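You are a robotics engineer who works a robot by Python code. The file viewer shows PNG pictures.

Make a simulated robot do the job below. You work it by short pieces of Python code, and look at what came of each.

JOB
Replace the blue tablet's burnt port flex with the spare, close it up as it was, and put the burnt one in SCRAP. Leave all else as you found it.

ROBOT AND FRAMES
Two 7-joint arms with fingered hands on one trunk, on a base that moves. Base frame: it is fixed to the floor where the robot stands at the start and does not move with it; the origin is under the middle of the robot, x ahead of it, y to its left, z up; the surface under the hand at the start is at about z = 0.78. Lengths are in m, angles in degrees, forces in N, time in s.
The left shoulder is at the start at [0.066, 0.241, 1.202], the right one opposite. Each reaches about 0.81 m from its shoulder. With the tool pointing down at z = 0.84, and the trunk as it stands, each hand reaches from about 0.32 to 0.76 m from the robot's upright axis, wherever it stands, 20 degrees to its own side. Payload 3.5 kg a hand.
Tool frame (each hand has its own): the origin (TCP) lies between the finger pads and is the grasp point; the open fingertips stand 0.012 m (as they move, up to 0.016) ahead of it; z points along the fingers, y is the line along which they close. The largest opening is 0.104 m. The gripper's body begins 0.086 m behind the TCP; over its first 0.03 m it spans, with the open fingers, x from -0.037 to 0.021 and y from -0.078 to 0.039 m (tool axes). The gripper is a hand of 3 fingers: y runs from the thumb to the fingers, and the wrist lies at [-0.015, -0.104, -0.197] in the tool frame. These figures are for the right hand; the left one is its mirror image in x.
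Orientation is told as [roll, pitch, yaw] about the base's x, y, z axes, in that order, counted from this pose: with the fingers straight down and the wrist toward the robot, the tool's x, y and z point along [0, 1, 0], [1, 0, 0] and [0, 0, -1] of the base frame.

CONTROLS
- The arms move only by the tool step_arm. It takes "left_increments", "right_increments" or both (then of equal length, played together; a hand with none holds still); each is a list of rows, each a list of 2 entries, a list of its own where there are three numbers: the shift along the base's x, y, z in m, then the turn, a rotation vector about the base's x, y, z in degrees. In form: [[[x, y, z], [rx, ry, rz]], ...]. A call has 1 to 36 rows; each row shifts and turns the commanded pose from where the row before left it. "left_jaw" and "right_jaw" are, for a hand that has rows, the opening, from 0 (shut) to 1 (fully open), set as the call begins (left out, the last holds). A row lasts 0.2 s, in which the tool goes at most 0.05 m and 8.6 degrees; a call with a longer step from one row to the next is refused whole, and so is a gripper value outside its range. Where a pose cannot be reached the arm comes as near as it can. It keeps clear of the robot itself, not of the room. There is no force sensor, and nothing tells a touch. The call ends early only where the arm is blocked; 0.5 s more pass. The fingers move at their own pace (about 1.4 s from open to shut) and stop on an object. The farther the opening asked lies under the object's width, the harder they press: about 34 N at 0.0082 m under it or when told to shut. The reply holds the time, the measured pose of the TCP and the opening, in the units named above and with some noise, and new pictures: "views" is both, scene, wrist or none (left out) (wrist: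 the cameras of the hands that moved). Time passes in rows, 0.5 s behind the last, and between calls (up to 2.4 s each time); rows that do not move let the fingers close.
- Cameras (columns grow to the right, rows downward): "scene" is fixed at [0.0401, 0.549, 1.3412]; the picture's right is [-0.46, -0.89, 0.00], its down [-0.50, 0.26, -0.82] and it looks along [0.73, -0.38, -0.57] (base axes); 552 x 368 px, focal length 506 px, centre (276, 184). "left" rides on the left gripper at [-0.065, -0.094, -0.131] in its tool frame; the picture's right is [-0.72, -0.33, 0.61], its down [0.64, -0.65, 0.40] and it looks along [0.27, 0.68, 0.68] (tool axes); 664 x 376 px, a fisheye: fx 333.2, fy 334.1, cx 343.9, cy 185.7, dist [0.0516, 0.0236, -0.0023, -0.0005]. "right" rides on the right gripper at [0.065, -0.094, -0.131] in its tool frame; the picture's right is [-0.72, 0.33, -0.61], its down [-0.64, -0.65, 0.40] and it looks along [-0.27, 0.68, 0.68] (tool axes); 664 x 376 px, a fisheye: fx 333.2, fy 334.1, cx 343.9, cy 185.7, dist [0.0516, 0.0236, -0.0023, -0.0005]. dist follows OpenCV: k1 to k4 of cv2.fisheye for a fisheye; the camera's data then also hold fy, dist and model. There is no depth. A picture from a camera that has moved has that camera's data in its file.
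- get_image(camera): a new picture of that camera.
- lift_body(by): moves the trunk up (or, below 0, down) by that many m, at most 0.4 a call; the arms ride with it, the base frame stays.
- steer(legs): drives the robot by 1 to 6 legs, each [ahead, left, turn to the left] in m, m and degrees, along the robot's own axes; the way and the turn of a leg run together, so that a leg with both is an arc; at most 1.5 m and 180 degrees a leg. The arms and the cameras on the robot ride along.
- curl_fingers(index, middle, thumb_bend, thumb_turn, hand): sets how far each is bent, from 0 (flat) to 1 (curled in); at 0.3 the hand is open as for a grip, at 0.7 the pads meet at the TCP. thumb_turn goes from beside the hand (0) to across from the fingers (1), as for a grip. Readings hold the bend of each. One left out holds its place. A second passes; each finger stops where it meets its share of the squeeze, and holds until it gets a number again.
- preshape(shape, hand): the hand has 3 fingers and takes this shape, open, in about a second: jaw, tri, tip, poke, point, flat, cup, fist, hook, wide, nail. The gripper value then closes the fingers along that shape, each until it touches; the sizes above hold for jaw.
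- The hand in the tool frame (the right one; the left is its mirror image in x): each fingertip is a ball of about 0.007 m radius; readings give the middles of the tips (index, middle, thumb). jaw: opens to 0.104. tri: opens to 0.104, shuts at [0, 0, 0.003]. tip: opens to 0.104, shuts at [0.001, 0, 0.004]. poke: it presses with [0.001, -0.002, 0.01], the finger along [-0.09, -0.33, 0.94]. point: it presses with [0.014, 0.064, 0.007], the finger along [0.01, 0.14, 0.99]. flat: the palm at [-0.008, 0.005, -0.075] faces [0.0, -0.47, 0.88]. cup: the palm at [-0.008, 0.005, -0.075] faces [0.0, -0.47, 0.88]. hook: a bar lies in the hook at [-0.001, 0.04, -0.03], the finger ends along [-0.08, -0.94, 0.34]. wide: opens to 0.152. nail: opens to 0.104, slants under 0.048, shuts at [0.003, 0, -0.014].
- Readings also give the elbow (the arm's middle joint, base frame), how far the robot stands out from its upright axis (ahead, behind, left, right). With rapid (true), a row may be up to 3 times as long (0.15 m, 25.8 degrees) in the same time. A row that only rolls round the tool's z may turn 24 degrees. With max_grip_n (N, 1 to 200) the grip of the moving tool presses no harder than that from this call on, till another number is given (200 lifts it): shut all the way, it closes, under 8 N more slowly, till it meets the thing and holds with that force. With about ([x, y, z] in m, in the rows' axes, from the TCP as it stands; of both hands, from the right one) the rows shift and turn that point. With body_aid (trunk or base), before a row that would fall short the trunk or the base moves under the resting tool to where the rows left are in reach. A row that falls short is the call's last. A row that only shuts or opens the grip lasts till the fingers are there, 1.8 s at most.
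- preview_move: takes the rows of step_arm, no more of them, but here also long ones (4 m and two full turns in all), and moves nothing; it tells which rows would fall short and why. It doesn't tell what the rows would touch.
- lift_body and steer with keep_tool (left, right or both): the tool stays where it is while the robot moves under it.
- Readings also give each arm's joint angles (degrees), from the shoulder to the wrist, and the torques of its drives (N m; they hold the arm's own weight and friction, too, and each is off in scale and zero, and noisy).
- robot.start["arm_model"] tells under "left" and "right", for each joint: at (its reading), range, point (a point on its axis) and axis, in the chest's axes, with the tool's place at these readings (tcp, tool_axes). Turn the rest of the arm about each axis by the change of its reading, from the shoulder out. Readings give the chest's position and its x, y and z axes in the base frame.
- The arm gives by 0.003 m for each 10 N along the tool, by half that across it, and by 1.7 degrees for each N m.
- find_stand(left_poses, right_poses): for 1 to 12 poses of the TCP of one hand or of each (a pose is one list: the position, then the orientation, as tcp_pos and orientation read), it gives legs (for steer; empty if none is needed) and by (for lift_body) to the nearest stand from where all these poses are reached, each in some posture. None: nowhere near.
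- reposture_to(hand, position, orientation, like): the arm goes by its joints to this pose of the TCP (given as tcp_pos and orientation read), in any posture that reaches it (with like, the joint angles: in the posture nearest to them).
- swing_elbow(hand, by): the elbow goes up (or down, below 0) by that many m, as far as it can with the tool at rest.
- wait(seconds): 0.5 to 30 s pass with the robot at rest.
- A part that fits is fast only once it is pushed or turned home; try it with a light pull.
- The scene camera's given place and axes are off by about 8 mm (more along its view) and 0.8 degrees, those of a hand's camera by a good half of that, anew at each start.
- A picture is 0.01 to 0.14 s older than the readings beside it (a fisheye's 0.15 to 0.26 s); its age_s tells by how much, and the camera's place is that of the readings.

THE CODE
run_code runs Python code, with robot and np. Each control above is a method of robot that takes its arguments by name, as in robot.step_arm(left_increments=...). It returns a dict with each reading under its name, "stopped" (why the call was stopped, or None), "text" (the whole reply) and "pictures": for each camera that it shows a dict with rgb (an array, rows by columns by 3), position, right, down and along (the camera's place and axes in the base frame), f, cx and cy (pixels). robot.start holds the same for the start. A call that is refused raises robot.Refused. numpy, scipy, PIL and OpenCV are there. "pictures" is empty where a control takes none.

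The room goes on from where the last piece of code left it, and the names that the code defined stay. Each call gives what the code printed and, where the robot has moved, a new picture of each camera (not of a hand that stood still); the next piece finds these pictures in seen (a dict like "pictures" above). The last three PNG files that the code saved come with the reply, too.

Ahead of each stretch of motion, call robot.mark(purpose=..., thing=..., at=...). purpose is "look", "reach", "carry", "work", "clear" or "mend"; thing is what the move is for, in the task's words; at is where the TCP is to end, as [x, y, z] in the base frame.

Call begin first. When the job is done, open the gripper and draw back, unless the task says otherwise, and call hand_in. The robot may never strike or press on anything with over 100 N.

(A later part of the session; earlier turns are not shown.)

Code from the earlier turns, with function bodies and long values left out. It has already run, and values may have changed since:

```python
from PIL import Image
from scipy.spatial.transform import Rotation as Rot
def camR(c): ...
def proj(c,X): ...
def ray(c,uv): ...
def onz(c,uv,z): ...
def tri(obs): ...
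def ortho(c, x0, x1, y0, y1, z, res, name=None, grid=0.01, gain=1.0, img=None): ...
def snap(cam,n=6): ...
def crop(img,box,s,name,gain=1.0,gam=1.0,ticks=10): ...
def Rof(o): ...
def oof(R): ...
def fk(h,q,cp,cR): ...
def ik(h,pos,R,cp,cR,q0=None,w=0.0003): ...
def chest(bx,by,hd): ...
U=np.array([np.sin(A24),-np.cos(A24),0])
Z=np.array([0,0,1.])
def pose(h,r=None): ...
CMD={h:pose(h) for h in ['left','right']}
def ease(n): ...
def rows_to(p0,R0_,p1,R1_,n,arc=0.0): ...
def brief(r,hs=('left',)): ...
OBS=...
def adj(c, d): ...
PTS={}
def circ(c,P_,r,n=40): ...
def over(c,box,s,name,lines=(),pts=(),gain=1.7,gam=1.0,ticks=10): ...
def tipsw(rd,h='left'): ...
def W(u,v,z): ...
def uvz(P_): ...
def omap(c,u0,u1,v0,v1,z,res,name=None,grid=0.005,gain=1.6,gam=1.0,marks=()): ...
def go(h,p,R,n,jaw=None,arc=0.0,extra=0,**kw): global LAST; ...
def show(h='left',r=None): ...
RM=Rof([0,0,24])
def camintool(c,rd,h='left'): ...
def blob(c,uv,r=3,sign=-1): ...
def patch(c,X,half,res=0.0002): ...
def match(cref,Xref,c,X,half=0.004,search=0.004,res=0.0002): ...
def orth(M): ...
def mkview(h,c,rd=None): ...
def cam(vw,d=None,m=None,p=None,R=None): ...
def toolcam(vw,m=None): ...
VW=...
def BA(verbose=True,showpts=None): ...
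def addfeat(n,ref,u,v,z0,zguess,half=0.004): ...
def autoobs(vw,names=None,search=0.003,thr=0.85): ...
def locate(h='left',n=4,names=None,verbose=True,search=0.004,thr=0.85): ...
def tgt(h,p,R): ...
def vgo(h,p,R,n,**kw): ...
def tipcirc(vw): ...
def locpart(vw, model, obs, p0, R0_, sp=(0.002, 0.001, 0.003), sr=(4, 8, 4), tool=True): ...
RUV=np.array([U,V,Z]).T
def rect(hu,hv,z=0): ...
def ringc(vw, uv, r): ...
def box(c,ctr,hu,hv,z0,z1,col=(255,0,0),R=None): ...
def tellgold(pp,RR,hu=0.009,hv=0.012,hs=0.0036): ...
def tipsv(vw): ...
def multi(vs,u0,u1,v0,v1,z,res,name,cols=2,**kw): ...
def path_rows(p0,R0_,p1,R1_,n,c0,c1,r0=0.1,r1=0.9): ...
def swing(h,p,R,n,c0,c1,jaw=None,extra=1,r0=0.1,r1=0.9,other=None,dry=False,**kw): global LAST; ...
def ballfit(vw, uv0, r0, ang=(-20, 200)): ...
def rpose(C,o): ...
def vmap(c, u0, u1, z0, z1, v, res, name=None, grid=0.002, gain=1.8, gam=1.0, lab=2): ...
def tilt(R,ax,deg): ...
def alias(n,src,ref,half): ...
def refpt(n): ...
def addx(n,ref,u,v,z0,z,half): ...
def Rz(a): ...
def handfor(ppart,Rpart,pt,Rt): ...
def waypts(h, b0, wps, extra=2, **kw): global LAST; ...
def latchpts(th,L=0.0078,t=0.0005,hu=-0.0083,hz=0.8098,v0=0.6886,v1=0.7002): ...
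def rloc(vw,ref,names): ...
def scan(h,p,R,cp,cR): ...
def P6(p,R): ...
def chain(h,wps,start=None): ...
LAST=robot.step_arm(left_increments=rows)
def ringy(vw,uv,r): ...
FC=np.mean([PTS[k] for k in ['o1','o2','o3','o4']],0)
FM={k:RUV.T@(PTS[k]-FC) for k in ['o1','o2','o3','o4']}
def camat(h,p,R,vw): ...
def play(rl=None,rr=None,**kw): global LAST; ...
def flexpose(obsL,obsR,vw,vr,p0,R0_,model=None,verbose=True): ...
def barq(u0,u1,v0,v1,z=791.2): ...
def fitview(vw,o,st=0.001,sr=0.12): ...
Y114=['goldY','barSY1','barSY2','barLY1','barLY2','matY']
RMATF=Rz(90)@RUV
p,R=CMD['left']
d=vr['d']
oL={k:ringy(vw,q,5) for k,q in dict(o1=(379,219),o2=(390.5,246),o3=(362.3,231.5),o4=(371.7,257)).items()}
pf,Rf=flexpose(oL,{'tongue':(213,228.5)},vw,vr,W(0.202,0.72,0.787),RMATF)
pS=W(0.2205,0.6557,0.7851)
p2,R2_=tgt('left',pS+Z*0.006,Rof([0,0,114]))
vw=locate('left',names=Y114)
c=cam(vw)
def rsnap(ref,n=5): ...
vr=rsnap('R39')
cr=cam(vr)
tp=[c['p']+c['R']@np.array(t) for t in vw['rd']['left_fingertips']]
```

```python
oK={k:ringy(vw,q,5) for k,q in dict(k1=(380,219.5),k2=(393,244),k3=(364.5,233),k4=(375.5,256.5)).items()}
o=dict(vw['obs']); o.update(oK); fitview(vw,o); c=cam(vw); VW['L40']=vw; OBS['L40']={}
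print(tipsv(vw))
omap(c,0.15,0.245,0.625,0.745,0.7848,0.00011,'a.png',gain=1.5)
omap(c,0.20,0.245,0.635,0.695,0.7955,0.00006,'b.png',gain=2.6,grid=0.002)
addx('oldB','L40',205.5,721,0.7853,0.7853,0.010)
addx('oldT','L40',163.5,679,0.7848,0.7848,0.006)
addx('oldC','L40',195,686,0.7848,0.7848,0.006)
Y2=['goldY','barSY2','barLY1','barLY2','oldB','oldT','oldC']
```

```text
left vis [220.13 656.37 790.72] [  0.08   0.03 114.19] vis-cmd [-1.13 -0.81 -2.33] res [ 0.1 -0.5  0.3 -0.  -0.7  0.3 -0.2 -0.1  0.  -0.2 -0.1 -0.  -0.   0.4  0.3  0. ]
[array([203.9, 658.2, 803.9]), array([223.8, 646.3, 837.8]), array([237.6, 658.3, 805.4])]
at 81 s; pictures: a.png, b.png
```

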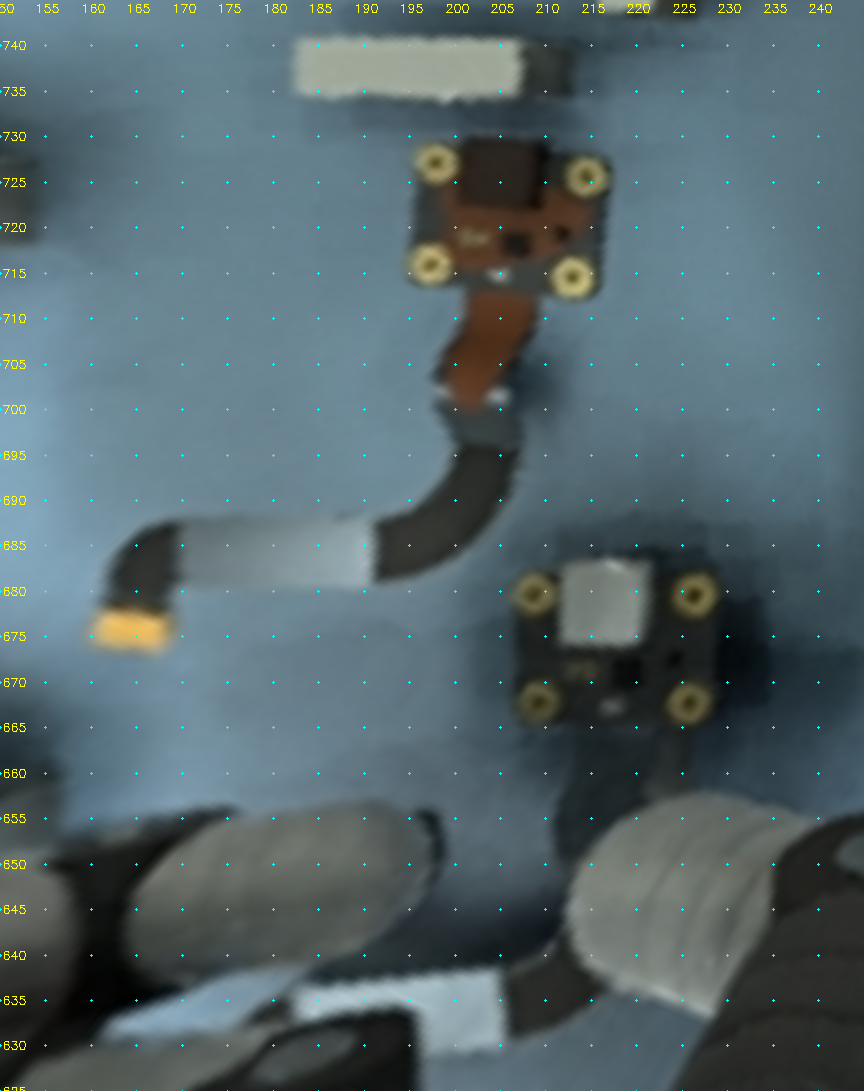

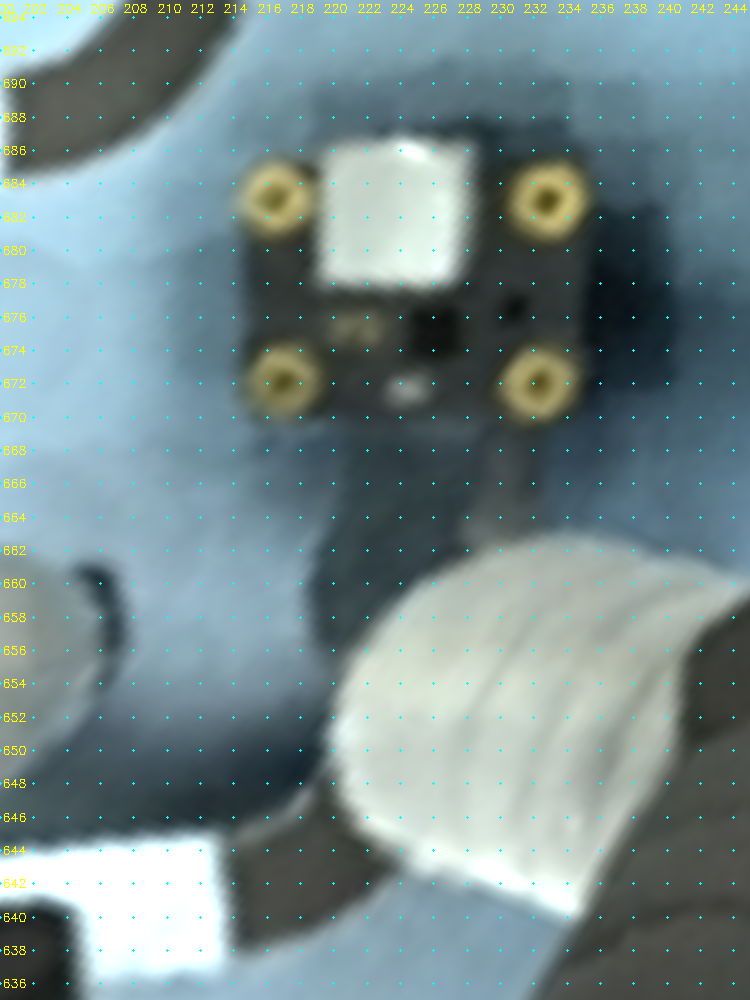

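```python
pS=W(0.2221,0.6560,0.7851)
robot.mark(purpose='reach',thing='spare port flex',at=pS.tolist())
r=vgo('left',pS,Rof([0,0,114]),3,jaw=0.125,extra=2)
vw=locate('left',names=Y2); c=cam(vw); print(list(vw['obs']),tipsv(vw))
vr=rsnap('R39'); cr=cam(vr)
over(c,(290,170,450,310),7,'b.png',lines=tipcirc(vw),pts=[(proj(c,PTS[k])[0],(255,0,0)) for k in['k1','k2','k3','k4']])
tp=[c['p']+c['R']@np.array(t) for t in vw['rd']['left_fingertips']]
over(cr,(200,210,320,310),8,'c.png',gain=1.5,lines=[(circ(cr,tp[0],0.007),(255,0,0)),(circ(cr,tp[2],0.008),(255,0,0)),(proj(cr,[W(.2188,.6585,.7955),W(.2267,.6585,.7955)]),(0,255,0))]);
```

```text
t 82.2 stop None left uvz [223.7 655.5 787.1] cmd [223.2 656.8 787.4] [0.2, 0.1, 114.2] w 0.0132
   tips [[-2.8, 13.2, -14.0], [-2.5, -13.8, -14.8]] bend [0.73, 0.93, 0.5, 1.0] tau [9.09, -1.24, 3.66, 0.93, -0.11, -0.76, 0.04]
left vis uvz [222.44 656.07 785.78] [  0.18   0.04 114.15] vis-cmd [-0.79 -0.74 -1.65] n 7 rms 0.21
['goldY', 'barSY2', 'barLY1', 'barLY2', 'oldB', 'oldT', 'oldC'] [array([209.2, 658.9, 799.8]), array([225.9, 646.7, 833.1]), array([236.2, 658.7, 800.6])]
at 82 s; pictures: scene, left, b.png, c.png
```

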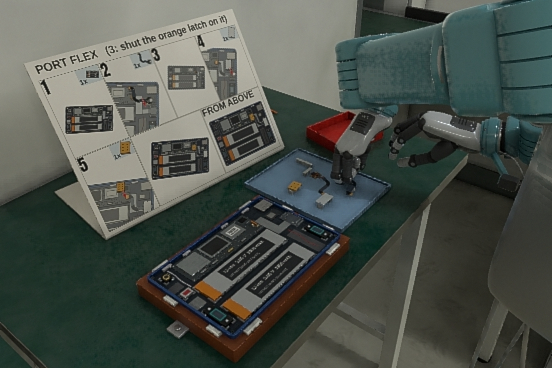

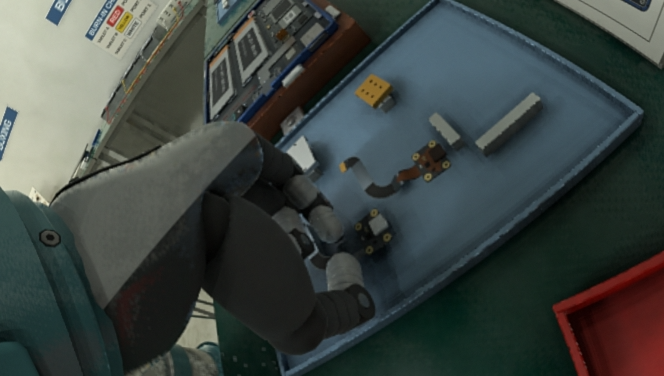

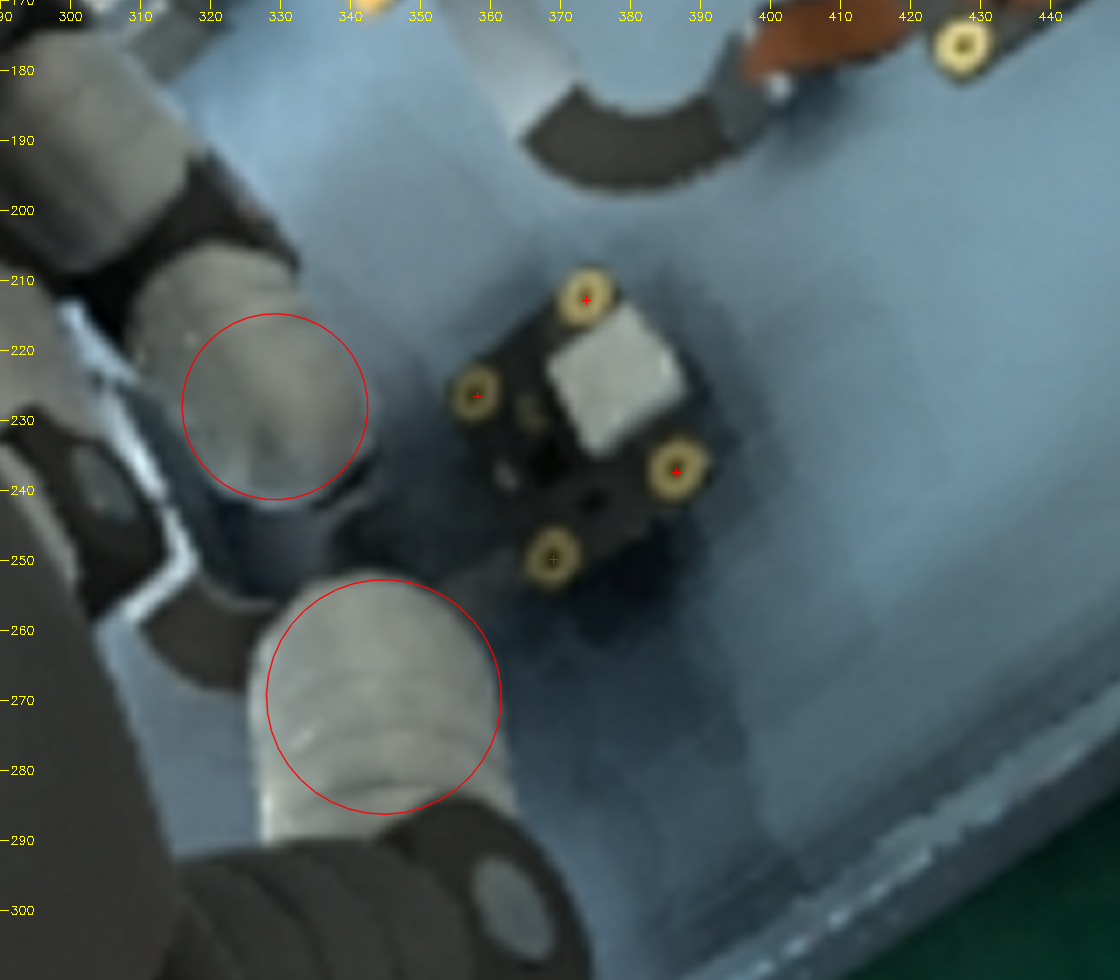

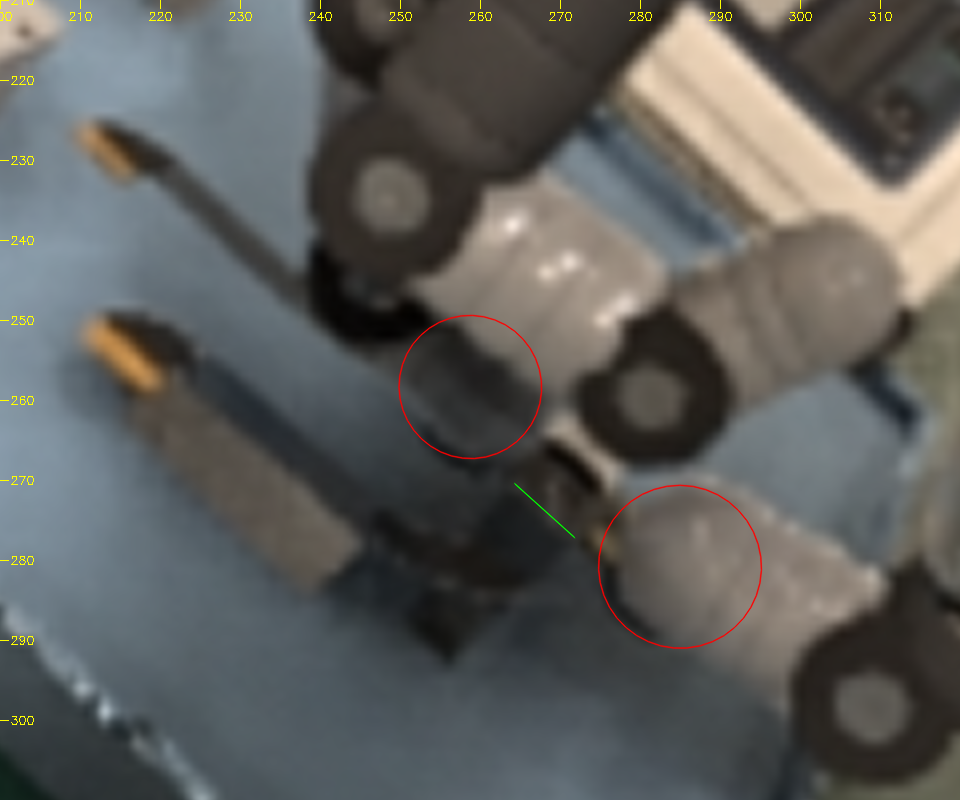

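```python
p,R=CMD['left']
robot.mark(purpose='reach',thing='spare port flex',at=(p-Z*0.0009).tolist())
r=go('left',p-Z*0.0009-U*0.0003,R,1)
r=go('left',*CMD['left'],1,jaw=0.0,max_grip_n=4,extra=1)
vw=locate('left',names=Y2); c=cam(vw); print(list(vw['obs']),tipsv(vw))
vr=rsnap('R39'); cr=cam(vr)
over(c,(290,170,450,310),7,'b.png',lines=tipcirc(vw),pts=[(proj(c,PTS[k])[0],(255,0,0)) for k in['k1','k2','k3','k4']],gain=2.2)
over(cr,(200,210,320,310),8,'c.png',gain=1.8);
```

```text
t 82.6 stop None left uvz [224.2 657.5 786.9] cmd [222.9 656.8 786.5] [0.2, 0.1, 114.2] w 0.0136
   tips [[-2.8, 13.2, -14.0], [-2.7, -13.6, -14.9]] bend [0.73, 0.93, 0.5, 1.0] tau [9.03, -2.46, 3.29, 0.42, -0.19, -0.69, -0.01]
t 84.2 stop None left uvz [224.2 656.3 786. ] cmd [222.9 656.8 786.5] [0.2, 0.1, 114.2] w 0.0035
   tips [[-4.1, 7.4, -12.0], [-1.9, -12.2, -14.7]] bend [0.75, 0.98, 0.5, 1.0] tau [9.1, -1.42, 3.64, 1.09, -0.02, -0.52, 0.0]
left vis uvz [222.56 655.95 785.21] [  0.13   0.06 114.17] vis-cmd [-0.37 -0.86 -1.32] n 7 rms 0.20
['goldY', 'barSY2', 'barLY1', 'barLY2', 'oldB', 'oldT', 'oldC'] [array([215.1, 660.1, 797.2]), array([225. , 646.6, 840.5]), array([234.7, 657.9, 799.9])]
at 84 s; pictures: scene, left, b.png, c.png
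```

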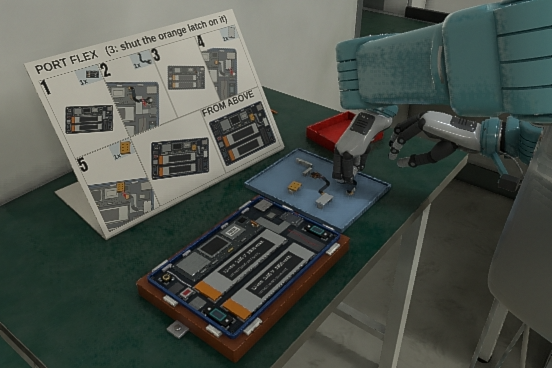

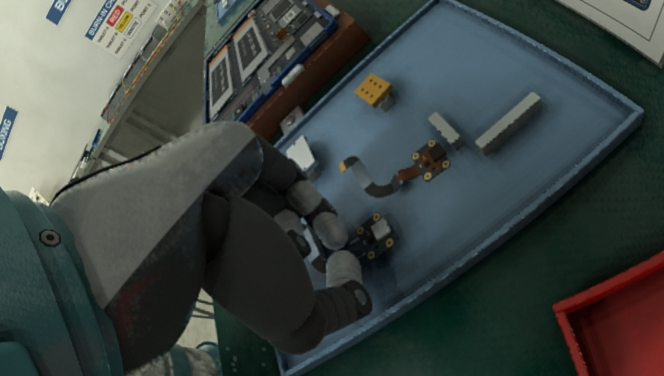

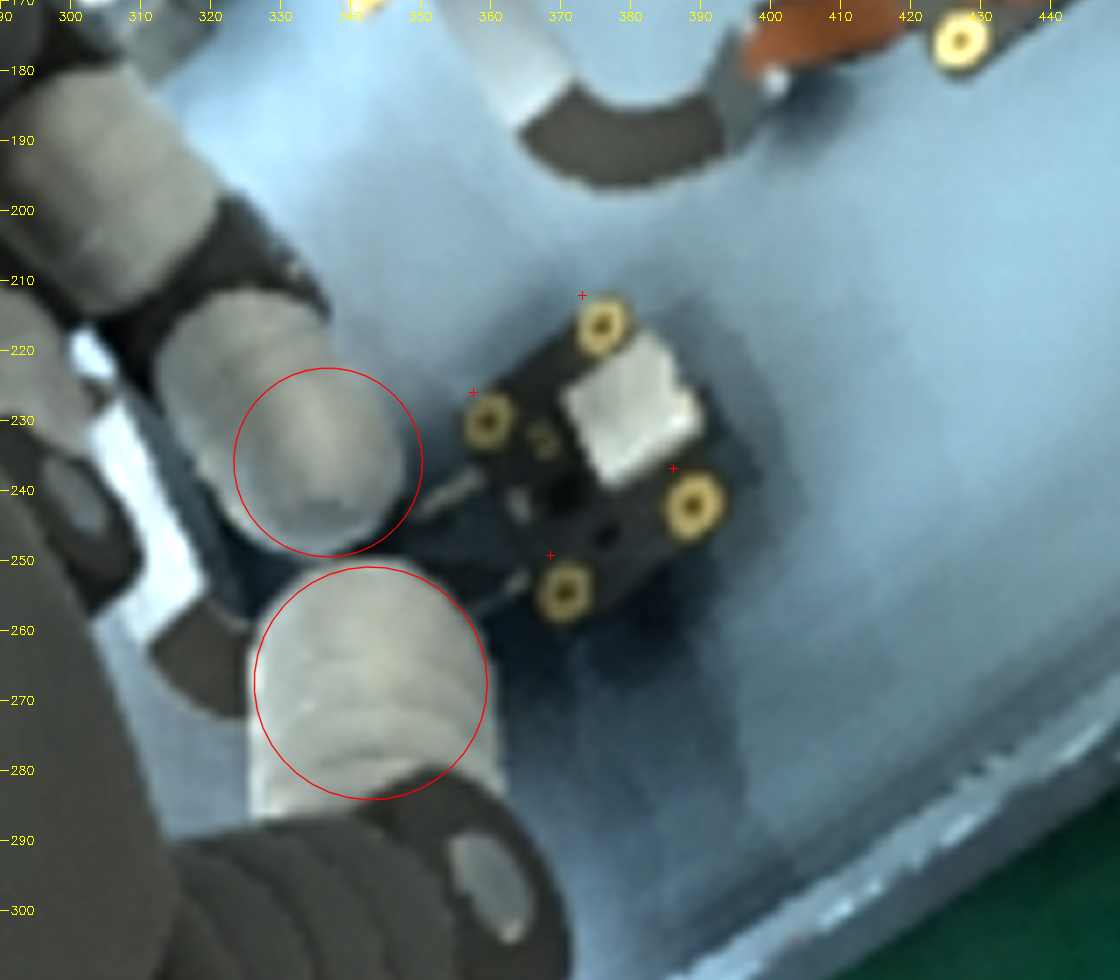

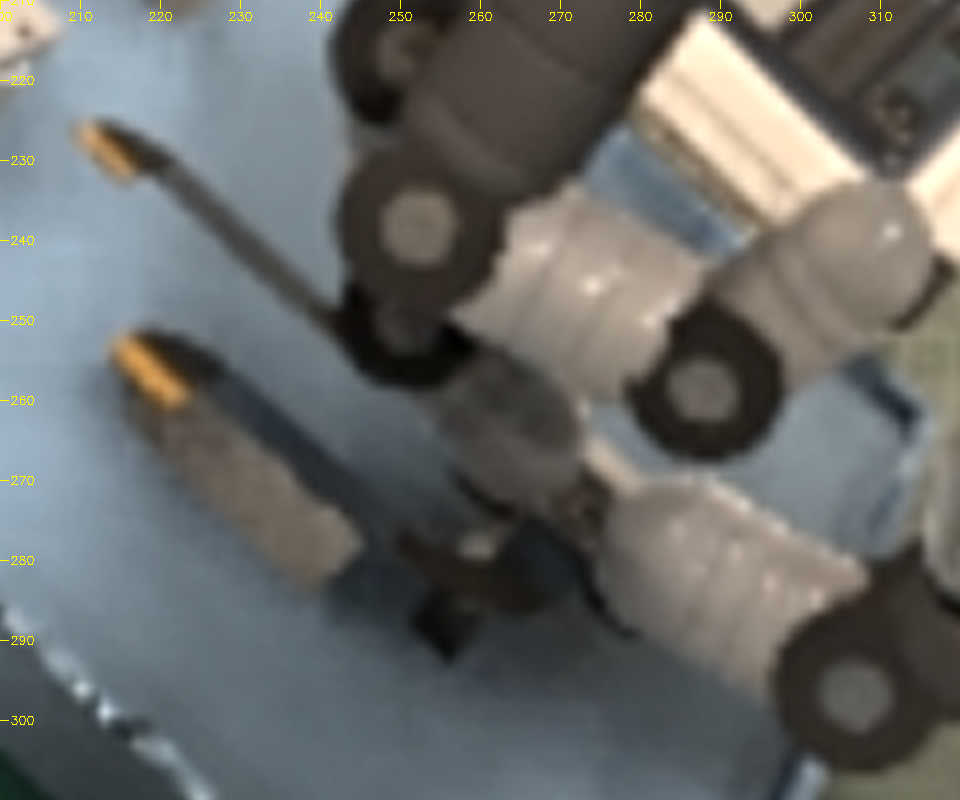

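```python
oL={k:ringy(vw,q,5) for k,q in dict(o1=(376,216.5),o2=(389,242),o3=(359.7,230),o4=(370.5,254.5)).items()}
pf,Rf=flexpose(oL,{'tongue':(218.7,256.3)},vw,vr,W(0.225,0.677,0.792),RMATF)
def inhand(pf,Rf,c):
    pt=c['R'].T@(pf-c['p']); Rt=c['R'].T@Rf
    R0t=RM.T@RUV
    print('in hand: ctr',(pt*1000).round(2),'rot about (u,v,z) at yaw 24',uvz(np.degrees(Rot.from_matrix(RM@Rt@RUV.T).as_rotvec())).round(1),'hump',((pt+Rt@FM['hump'])*1000).round(1))
    return pt,Rt
print(oof(RM)); inhand(pf,Rf,c)
p,R=CMD['left']
robot.mark(purpose='carry',thing='spare port flex',at=W(0.025,0.657,0.803).tolist())
r=go('left',p+Z*0.010,R,4,extra=2)
vw=locate('left',names=Y2); c=cam(vw); print(list(vw['obs']),tipsv(vw))
vr=rsnap('R39'); cr=cam(vr)
over(c,(290,170,450,310),7,'b.png',gain=2.2)
over(cr,(200,210,320,310),8,'c.png',gain=1.8);
```

```text
flex ctr [226.25 676.76 792.72] rot(u,v,z) [-0.3 -0.3 88.6] rms 0.15 sd [0.6 0.6 0.3] [0.22 0.17 0.36]
[ 0.  0. 24.]
in hand: ctr [-20.78  -3.76  -7.55] rot about (u,v,z) at yaw 24 [-0.4 -0.1 -1.5] hump [ -2.8  -3.2 -10.7]
t 85.5 stop None left uvz [224.7 656.4 795.2] cmd [222.9 656.8 796.5] [0.2, 0.1, 114.2] w 0.0041
   tips [[-4.0, 7.0, -14.1], [-2.7, -11.8, -14.9]] bend [0.75, 0.98, 0.5, 1.0] tau [9.32, -2.2, 3.58, 0.81, -0.13, -0.76, 0.0]
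left vis uvz [222.65 656.16 793.82] [  0.1    0.09 114.17] vis-cmd [-0.28 -0.65 -2.71] n 7 rms 0.28
['goldY', 'barSY2', 'barLY1', 'barLY2', 'oldB', 'oldT', 'oldC'] [array([215.6, 660.2, 807.9]), array([225.1, 646.8, 849.1]), array([234.4, 658.9, 808.7])]
at 86 s; pictures: scene, left, b.png, c.png
```

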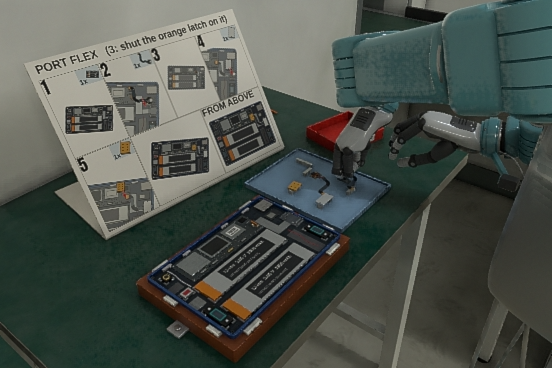

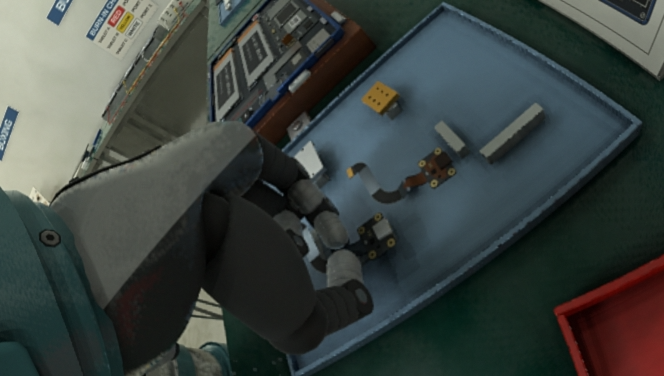

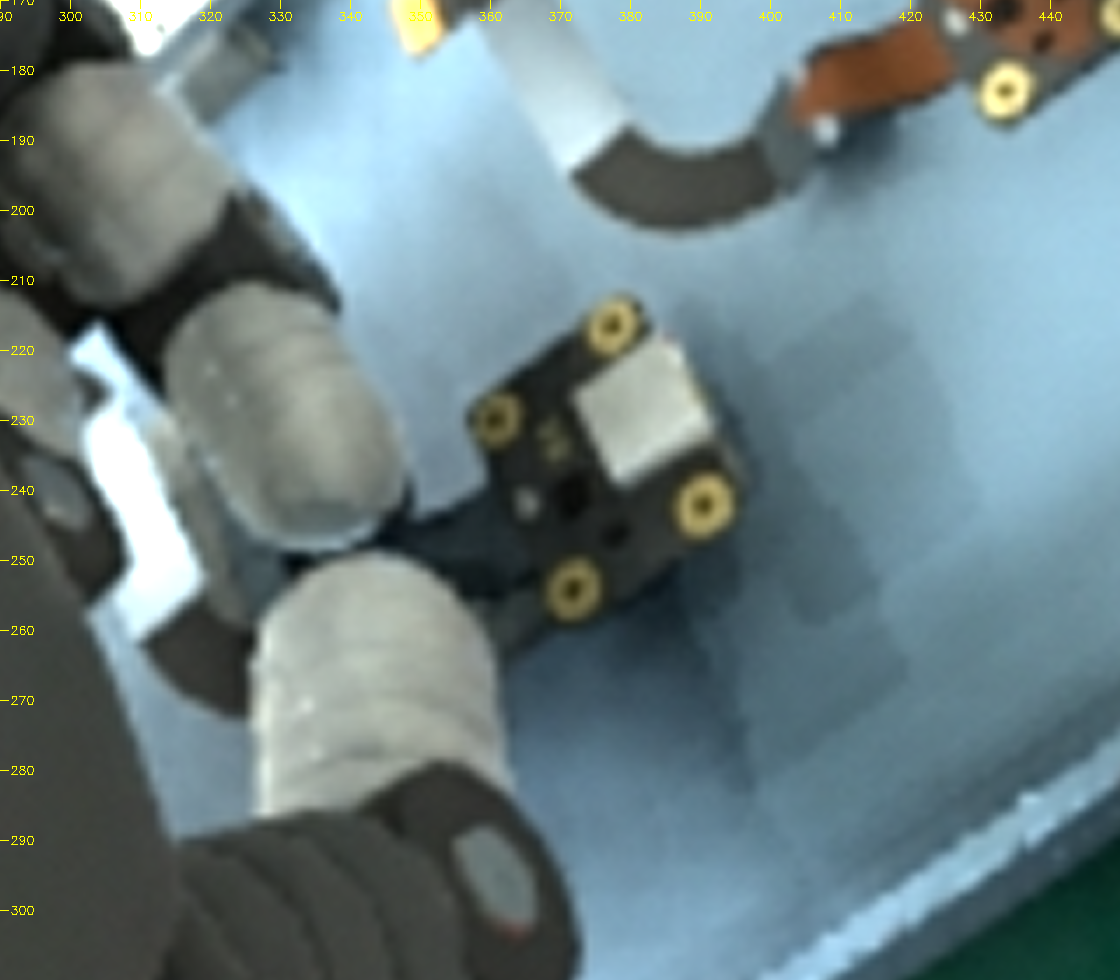

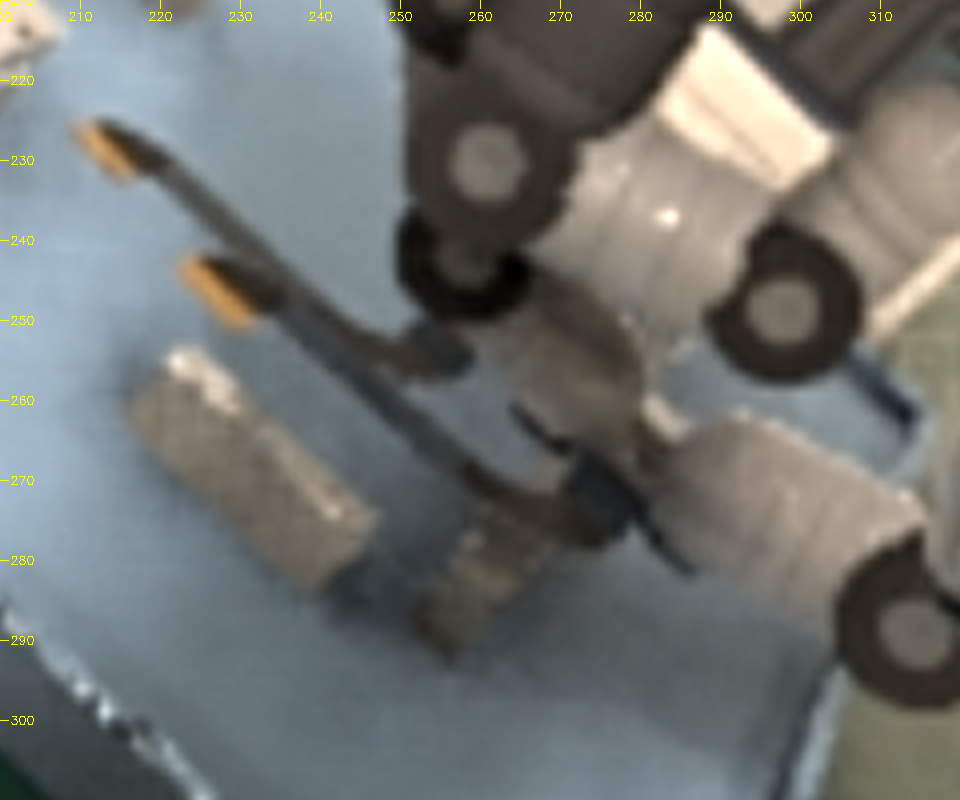

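```python
oL={k:ringy(vw,q,5) for k,q in dict(o1=(377.3,216.5),o2=(390.3,242),o3=(360.7,229.7),o4=(371.7,254.3)).items()}
def goldc(vw,uv,r=6):
    im=np.asarray(vw['rgb'],float); g=np.clip(im[...,0]-im[...,2]-12,0,None); u,v=uv
    for _ in range(4):
        yy,xx=np.mgrid[int(v)-r-2:int(v)+r+3,int(u)-r-2:int(u)+r+3]; w=g[yy,xx]*np.clip(r+0.5-np.hypot(xx-u,yy-v),0,1); w=np.clip(w-0.3*w.max(),0,None)
        u,v=(w*xx).sum()/w.sum(),(w*yy).sum()/w.sum()
    return np.array([u,v])
tg=goldc(vr,(227,246.5),7); print(tg)
pf,Rf=flexpose(oL,{'tongue':tg},vw,vr,W(0.225,0.677,0.80),RMATF); pt,Rt=inhand(pf,Rf,c); SP_T=(pt,Rt); VW['L41']=vw
# the seated burnt flex, in the same landmarks' frame
for nm,qs in (('L33',[(385.4,220.7),(398.5,244.5),(370.4,234.4),(381.6,256.7)]),('L34',[(375,215),(388,239),(359,229),(370,252)]),('L35',[(374.7,214.5),(388,239),(359,228.8),(370.3,252)])):
    v_=VW[nm]; c_=cam(v_); X=np.array([uvz(onz(c_,ringy(v_,q,5),0.8083))*1000 for q in qs]); M=np.array([FM[k] for k in['o1','o2','o3','o4']])*1000
    ctr=X.mean(0); d=X-ctr; yaw=np.degrees(np.arctan2((M[:,0]*d[:,1]-M[:,1]*d[:,0]).sum(),(M[:,:2]*d[:,:2]).sum()))
    print(nm,X[:,:2].round(2).tolist(),ctr.round(2),'yaw %.2f'%yaw)
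pT,RT_=handfor(FC,RUV,pt,Rt); print((uvz(pT)*1000).round(1),oof(RT_))
pHv=pT+Z*0.012-W(0.0008,-0.0003,-0.0015)
RHv=Rof([0,0,oof(RT_)[2]])
swing('left',pHv,RHv,22,Z*0.06,Z*0.05,r0=0.1,r1=0.85,dry=True)
```

```text
[227.211  246.5154]
flex ctr [226.22 677.31 800.5 ] rot(u,v,z) [-2.5  1.5 88.7] rms 0.18 sd [0.7 0.6 0.3] [0.23 0.17 0.37]
in hand: ctr [-21.13  -3.64  -6.71] rot about (u,v,z) at yaw 24 [-0.5  2.4 -1.4] hump [ -3.3  -3.1 -10.7]
L33 [[51.08, 665.1], [51.44, 648.62], [39.9, 664.58], [40.08, 648.91]] [ 45.62 656.8  808.3 ] yaw 0.60
L34 [[51.21, 665.19], [51.42, 648.66], [40.07, 664.42], [40.12, 648.85]] [ 45.7  656.78 808.3 ] yaw 0.55
L35 [[51.05, 665.11], [51.36, 648.65], [40.09, 664.62], [40.06, 648.85]] [ 45.64 656.81 808.3 ] yaw 0.35
[ 24.4 660.4 800.7] [-2.4435 -0.5102 25.4594]
left_increments [[223, 657, 800], [222, 657, 804], [220, 657, 809], [216, 657, 815], [209, 657, 821], [201, 657, 827], [189, 657, 833], [175, 658, 838], [159, 658, 842], [142, 658, 845], [123, 659, 847], [105, 659, 847], [87, 659, 846], [71, 660, 845], [57, 660, 842], [46, 660, 838], [37, 660, 834], [31, 661, 829], [27, 661, 825], [25, 661, 821], [24, 661, 817], [24, 661, 814], [24, 661, 814]]
max 0.01858418487164093 6.305096435166769
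every row is in reach
left fingertips at the last pose, as now bent (base frame): [[0.62, 0.246, 0.827], [0.606, 0.253, 0.868], [0.603, 0.239, 0.828]]
at 86 s; pictures: scene
```

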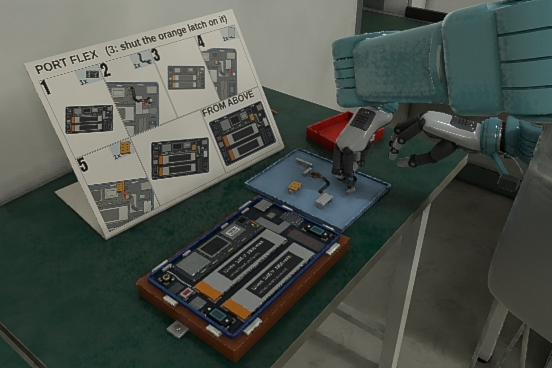

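```python
FSEAT=W(0.04565,0.6568,0.8083); RSEAT=Rz(0.5)@RUV
pT,RT_=handfor(FSEAT,RSEAT,pt,Rt)
RHv=Rof([0.3,0,oof(RT_)[2]])
pHv=pT+Z*0.010-W(0.0008,-0.0003,-0.0015)
robot.mark(purpose='carry',thing='spare port flex',at=pT.tolist())
r=swing('left',pHv,RHv,22,Z*0.06,Z*0.05,r0=0.1,r1=0.85,extra=2)
print(LAST['left_joint angles'])
N24=['chipN','s1N','s2N','spkN','canN','notchN','matN','hx']
vw=locate('left',names=N24); c=cam(vw); print(list(vw['obs']),tipsv(vw))
vr=rsnap('R39'); cr=cam(vr)
over(c,(290,170,450,310),7,'b.png',gain=2.0)
over(cr,(80,40,190,140),9,'c.png',gain=1.6);
sc=snap('scene',4); crop(sc['rgb'],(230,180,320,250),11,'a.png',gain=1.8);
```

```text
t 90.4 stop None left uvz [ 25.8 659.6 811.7] cmd [ 23.9 660.1 812.2] [0.2, 0.0, 25.9] w 0.0041
   tips [[-4.0, 7.0, -14.1], [-2.7, -11.8, -14.9]] bend [0.75, 0.98, 0.5, 1.0] tau [5.56, 0.82, 4.73, 1.58, -0.41, -0.26, 0.06]
[87.0, 58.2, -122.5, 126.5, 21.0, -76.0, 117.9]
left vis uvz [ 25.5  660.36 810.94] [ 0.32 -0.14 26.15] vis-cmd [ 1.59  0.26 -1.29] n 5 rms 0.18
['s1N', 'spkN', 'canN', 'matN', 'hx'] [array([ 29.3, 667.5, 825. ]), array([ 16.4, 657.4, 866.3]), array([ 28.7, 648.6, 825.8])]
at 90 s; pictures: scene, left, b.png, c.png, a.png
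```

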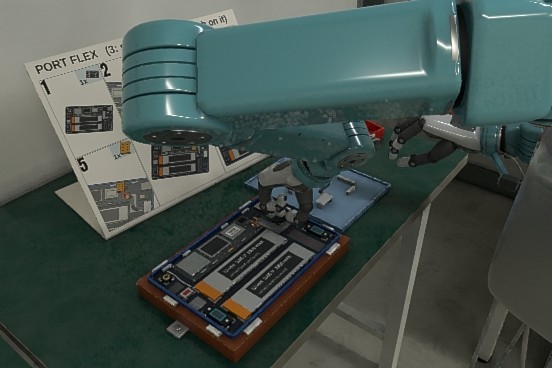

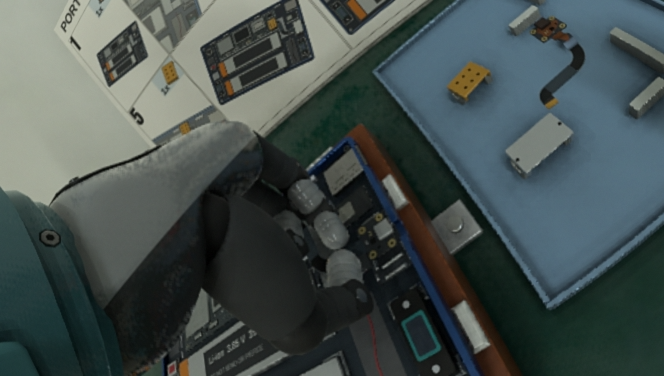

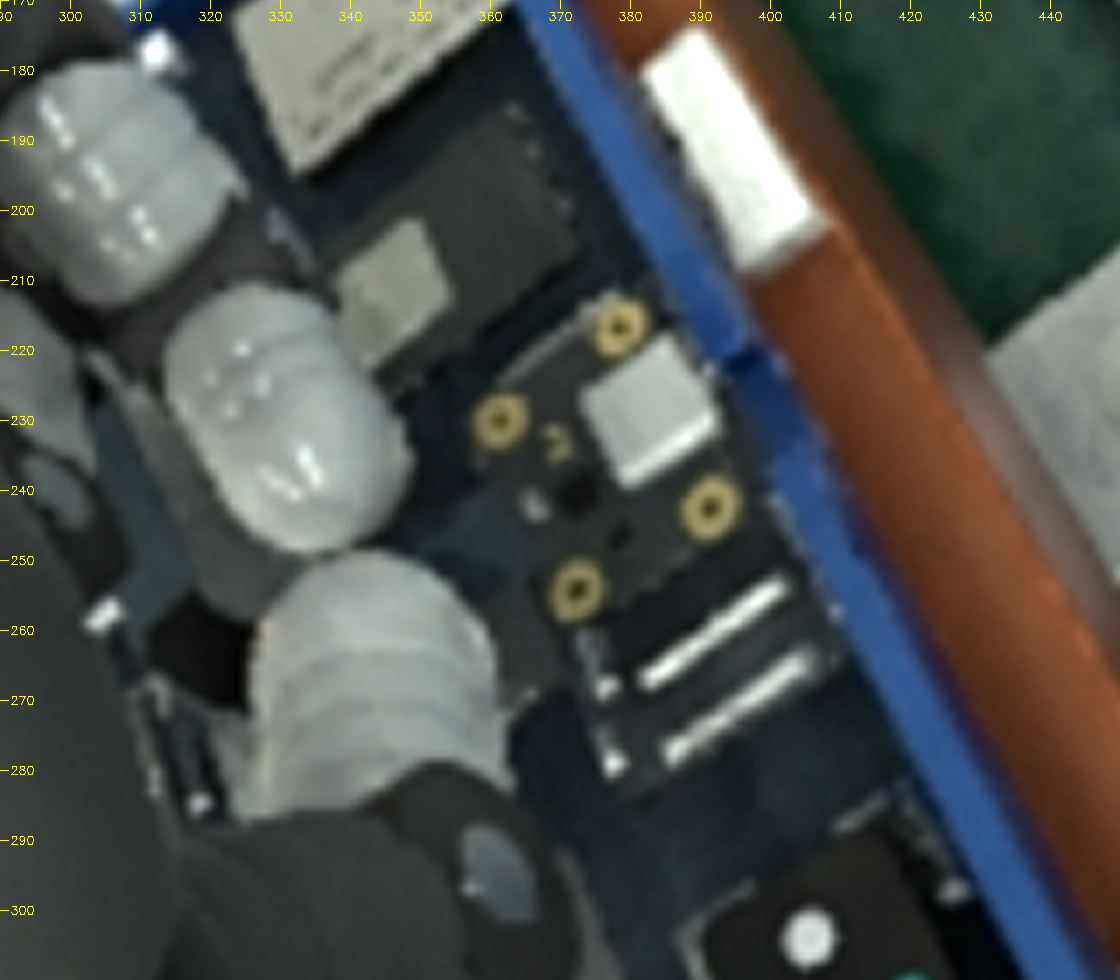

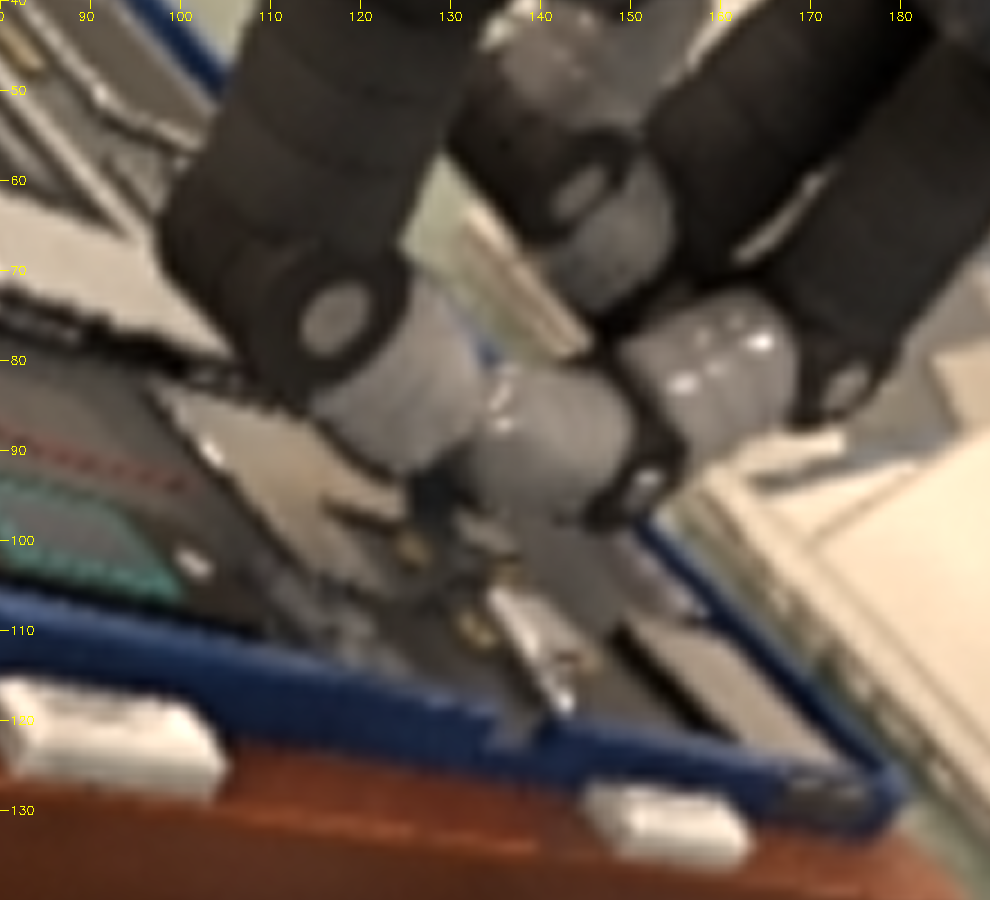

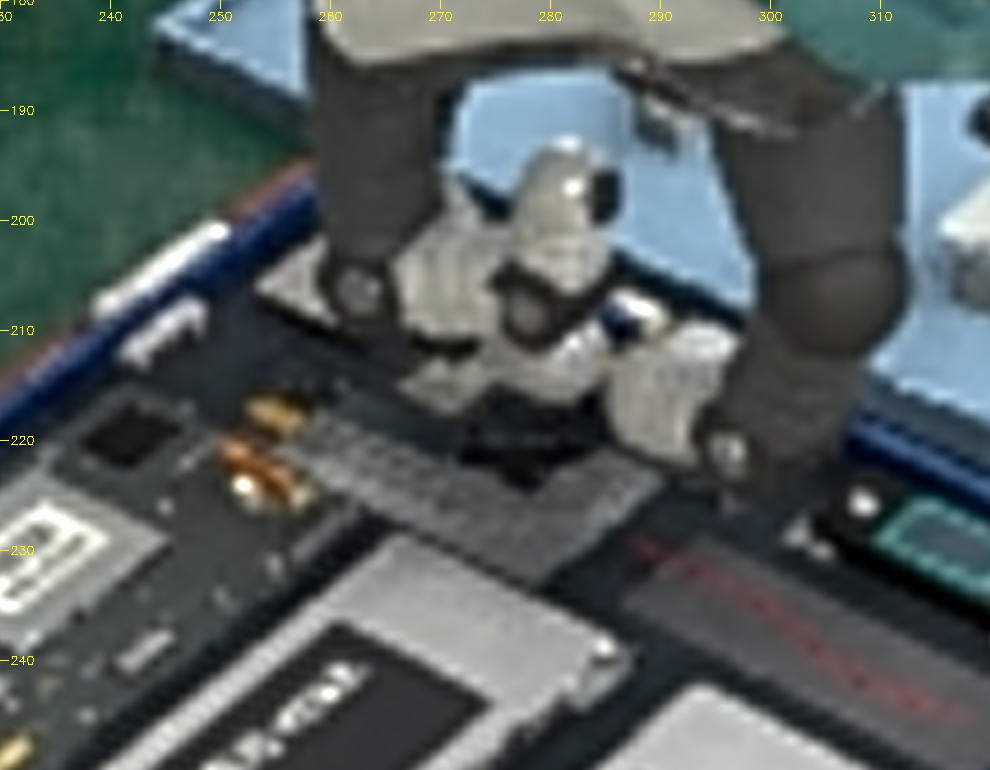

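```python
VW['L42']=vw
print('s1 right',blob(vr,(101.5,102.5),r=3,sign=1),proj(cr,PTS['s1N'])[0])
oL={k:ringy(vw,q,5) for k,q in dict(o1=(378.5,216.7),o2=(391.5,242.5),o3=(361.5,230),o4=(372.5,254.3)).items()}
oR={k:ringy(vr,q,2) for k,q in dict(o2=(133,110),o4=(125.7,101),o3=(136.3,103.7),o1=(144.7,113.3)).items()}
print(oL,oR)
pf,Rf=flexpose(oL,oR,vw,vr,W(0.046,0.657,0.818),RUV); pt,Rt=inhand(pf,Rf,c)
pf1,Rf1=flexpose(oL,{},vw,vr,W(0.046,0.657,0.818),RUV); inhand(pf1,Rf1,c)
# outline of the flex from the parked burnt one (map of L40), in the flex's own axes
c40=cam(VW['L40'])
X=np.array([uvz(onz(c40,ringy(VW['L40'],proj(c40,W(u/1e3,v/1e3,0.7848))[0],5),0.7853))*1000 for u,v in [(197.8,727.2),(214.5,725.6),(197.4,716),(213,714.6)]])
M=np.array([FM[k] for k in['o1','o2','o3','o4']])*1000; ctr=X.mean(0); d=X-ctr
yaw=np.degrees(np.arctan2((M[:,0]*d[:,1]-M[:,1]*d[:,0]).sum(),(M[:,:2]*d[:,:2]).sum())); print(ctr,yaw)
OLD_PARK=(W(*(ctr/1000)),Rz(yaw)@RUV)
def toflex(u,v,z=784.8): return OLD_PARK[1].T@(W(u/1e3,v/1e3,z/1e3)-OLD_PARK[0])
OUT=[[(191.2,681.1),(191.2,688.2),(169.7,687.7),(169.5,680.6),(191.2,681.1)],[(191.2,681.1),(196,682),(200.5,684.5),(204.3,688.5),(206.8,694.5)],[(191.2,688.2),(195,689.3),(198,692),(200,695.5)],[(160.3,674.2),(168.3,673.5),(168.7,677.6),(160.7,678.2),(160.3,674.2)]]
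OUTF=[np.array([toflex(*q) for q in L]) for L in OUT]
print((OUTF[3][:4].mean(0)*1000).round(1))
def outl(c,p,R,col=(255,0,0)): return [(proj(c,p+L@R.T),col) for L in OUTF]
a=over(c,(290,205,350,285),8,None,lines=outl(c,pf,Rf),gain=2.4)
c35=cam(VW['L35']); b=over(c35,(290,205,350,285),8,None,lines=outl(c35,FSEAT,RSEAT),gain=2.4)
Image.fromarray(np.hstack([a,b])).save('a.png')
c33=cam(VW['L33']); over(c33,(290,205,410,285),8,'b.png',lines=outl(c33,FSEAT,RSEAT),gain=2.2)
over(c40,(335,145,455,215),8,'c.png',lines=outl(c40,*OLD_PARK),gain=1.5);
```

```text
s1 right [101.5212 102.5864] [101.9076 103.333 ]
{'o1': array([378.572 , 216.8807]), 'o2': array([391.4273, 242.4054]), 'o3': array([361.7514, 230.0435]), 'o4': array([372.4731, 254.2089])} {'o2': array([133.065 , 110.1025]), 'o4': array([125.8539, 101.0758]), 'o3': array([136.3404, 104.0384]), 'o1': array([145.3952, 113.7964])}
flex ctr [ 46.48 658.05 816.16] rot(u,v,z) [ 0.2  3.  -0.1] rms 0.42 sd [0.6 0.5 0.3] [0.07 0.1  0.11]
in hand: ctr [-20.85  -3.08  -5.34] rot about (u,v,z) at yaw 24 [ 0.1  2.7 -2.3] hump [-3.  -2.3 -9.4]
flex ctr [ 46.62 657.97 816.37] rot(u,v,z) [0.1 3.8 0.1] rms 0.02 sd [1.  0.9 0.4] [0.5  0.7  1.11]
in hand: ctr [-20.99  -3.16  -5.55] rot about (u,v,z) at yaw 24 [ 0.1  3.5 -2. ] hump [-3.2 -2.4 -9.8]
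[206.1768 720.7709 785.3   ] 84.18009505246481
[-48.9  36.9  -0.5]
at 90 s; pictures: a.png, b.png, c.png
```

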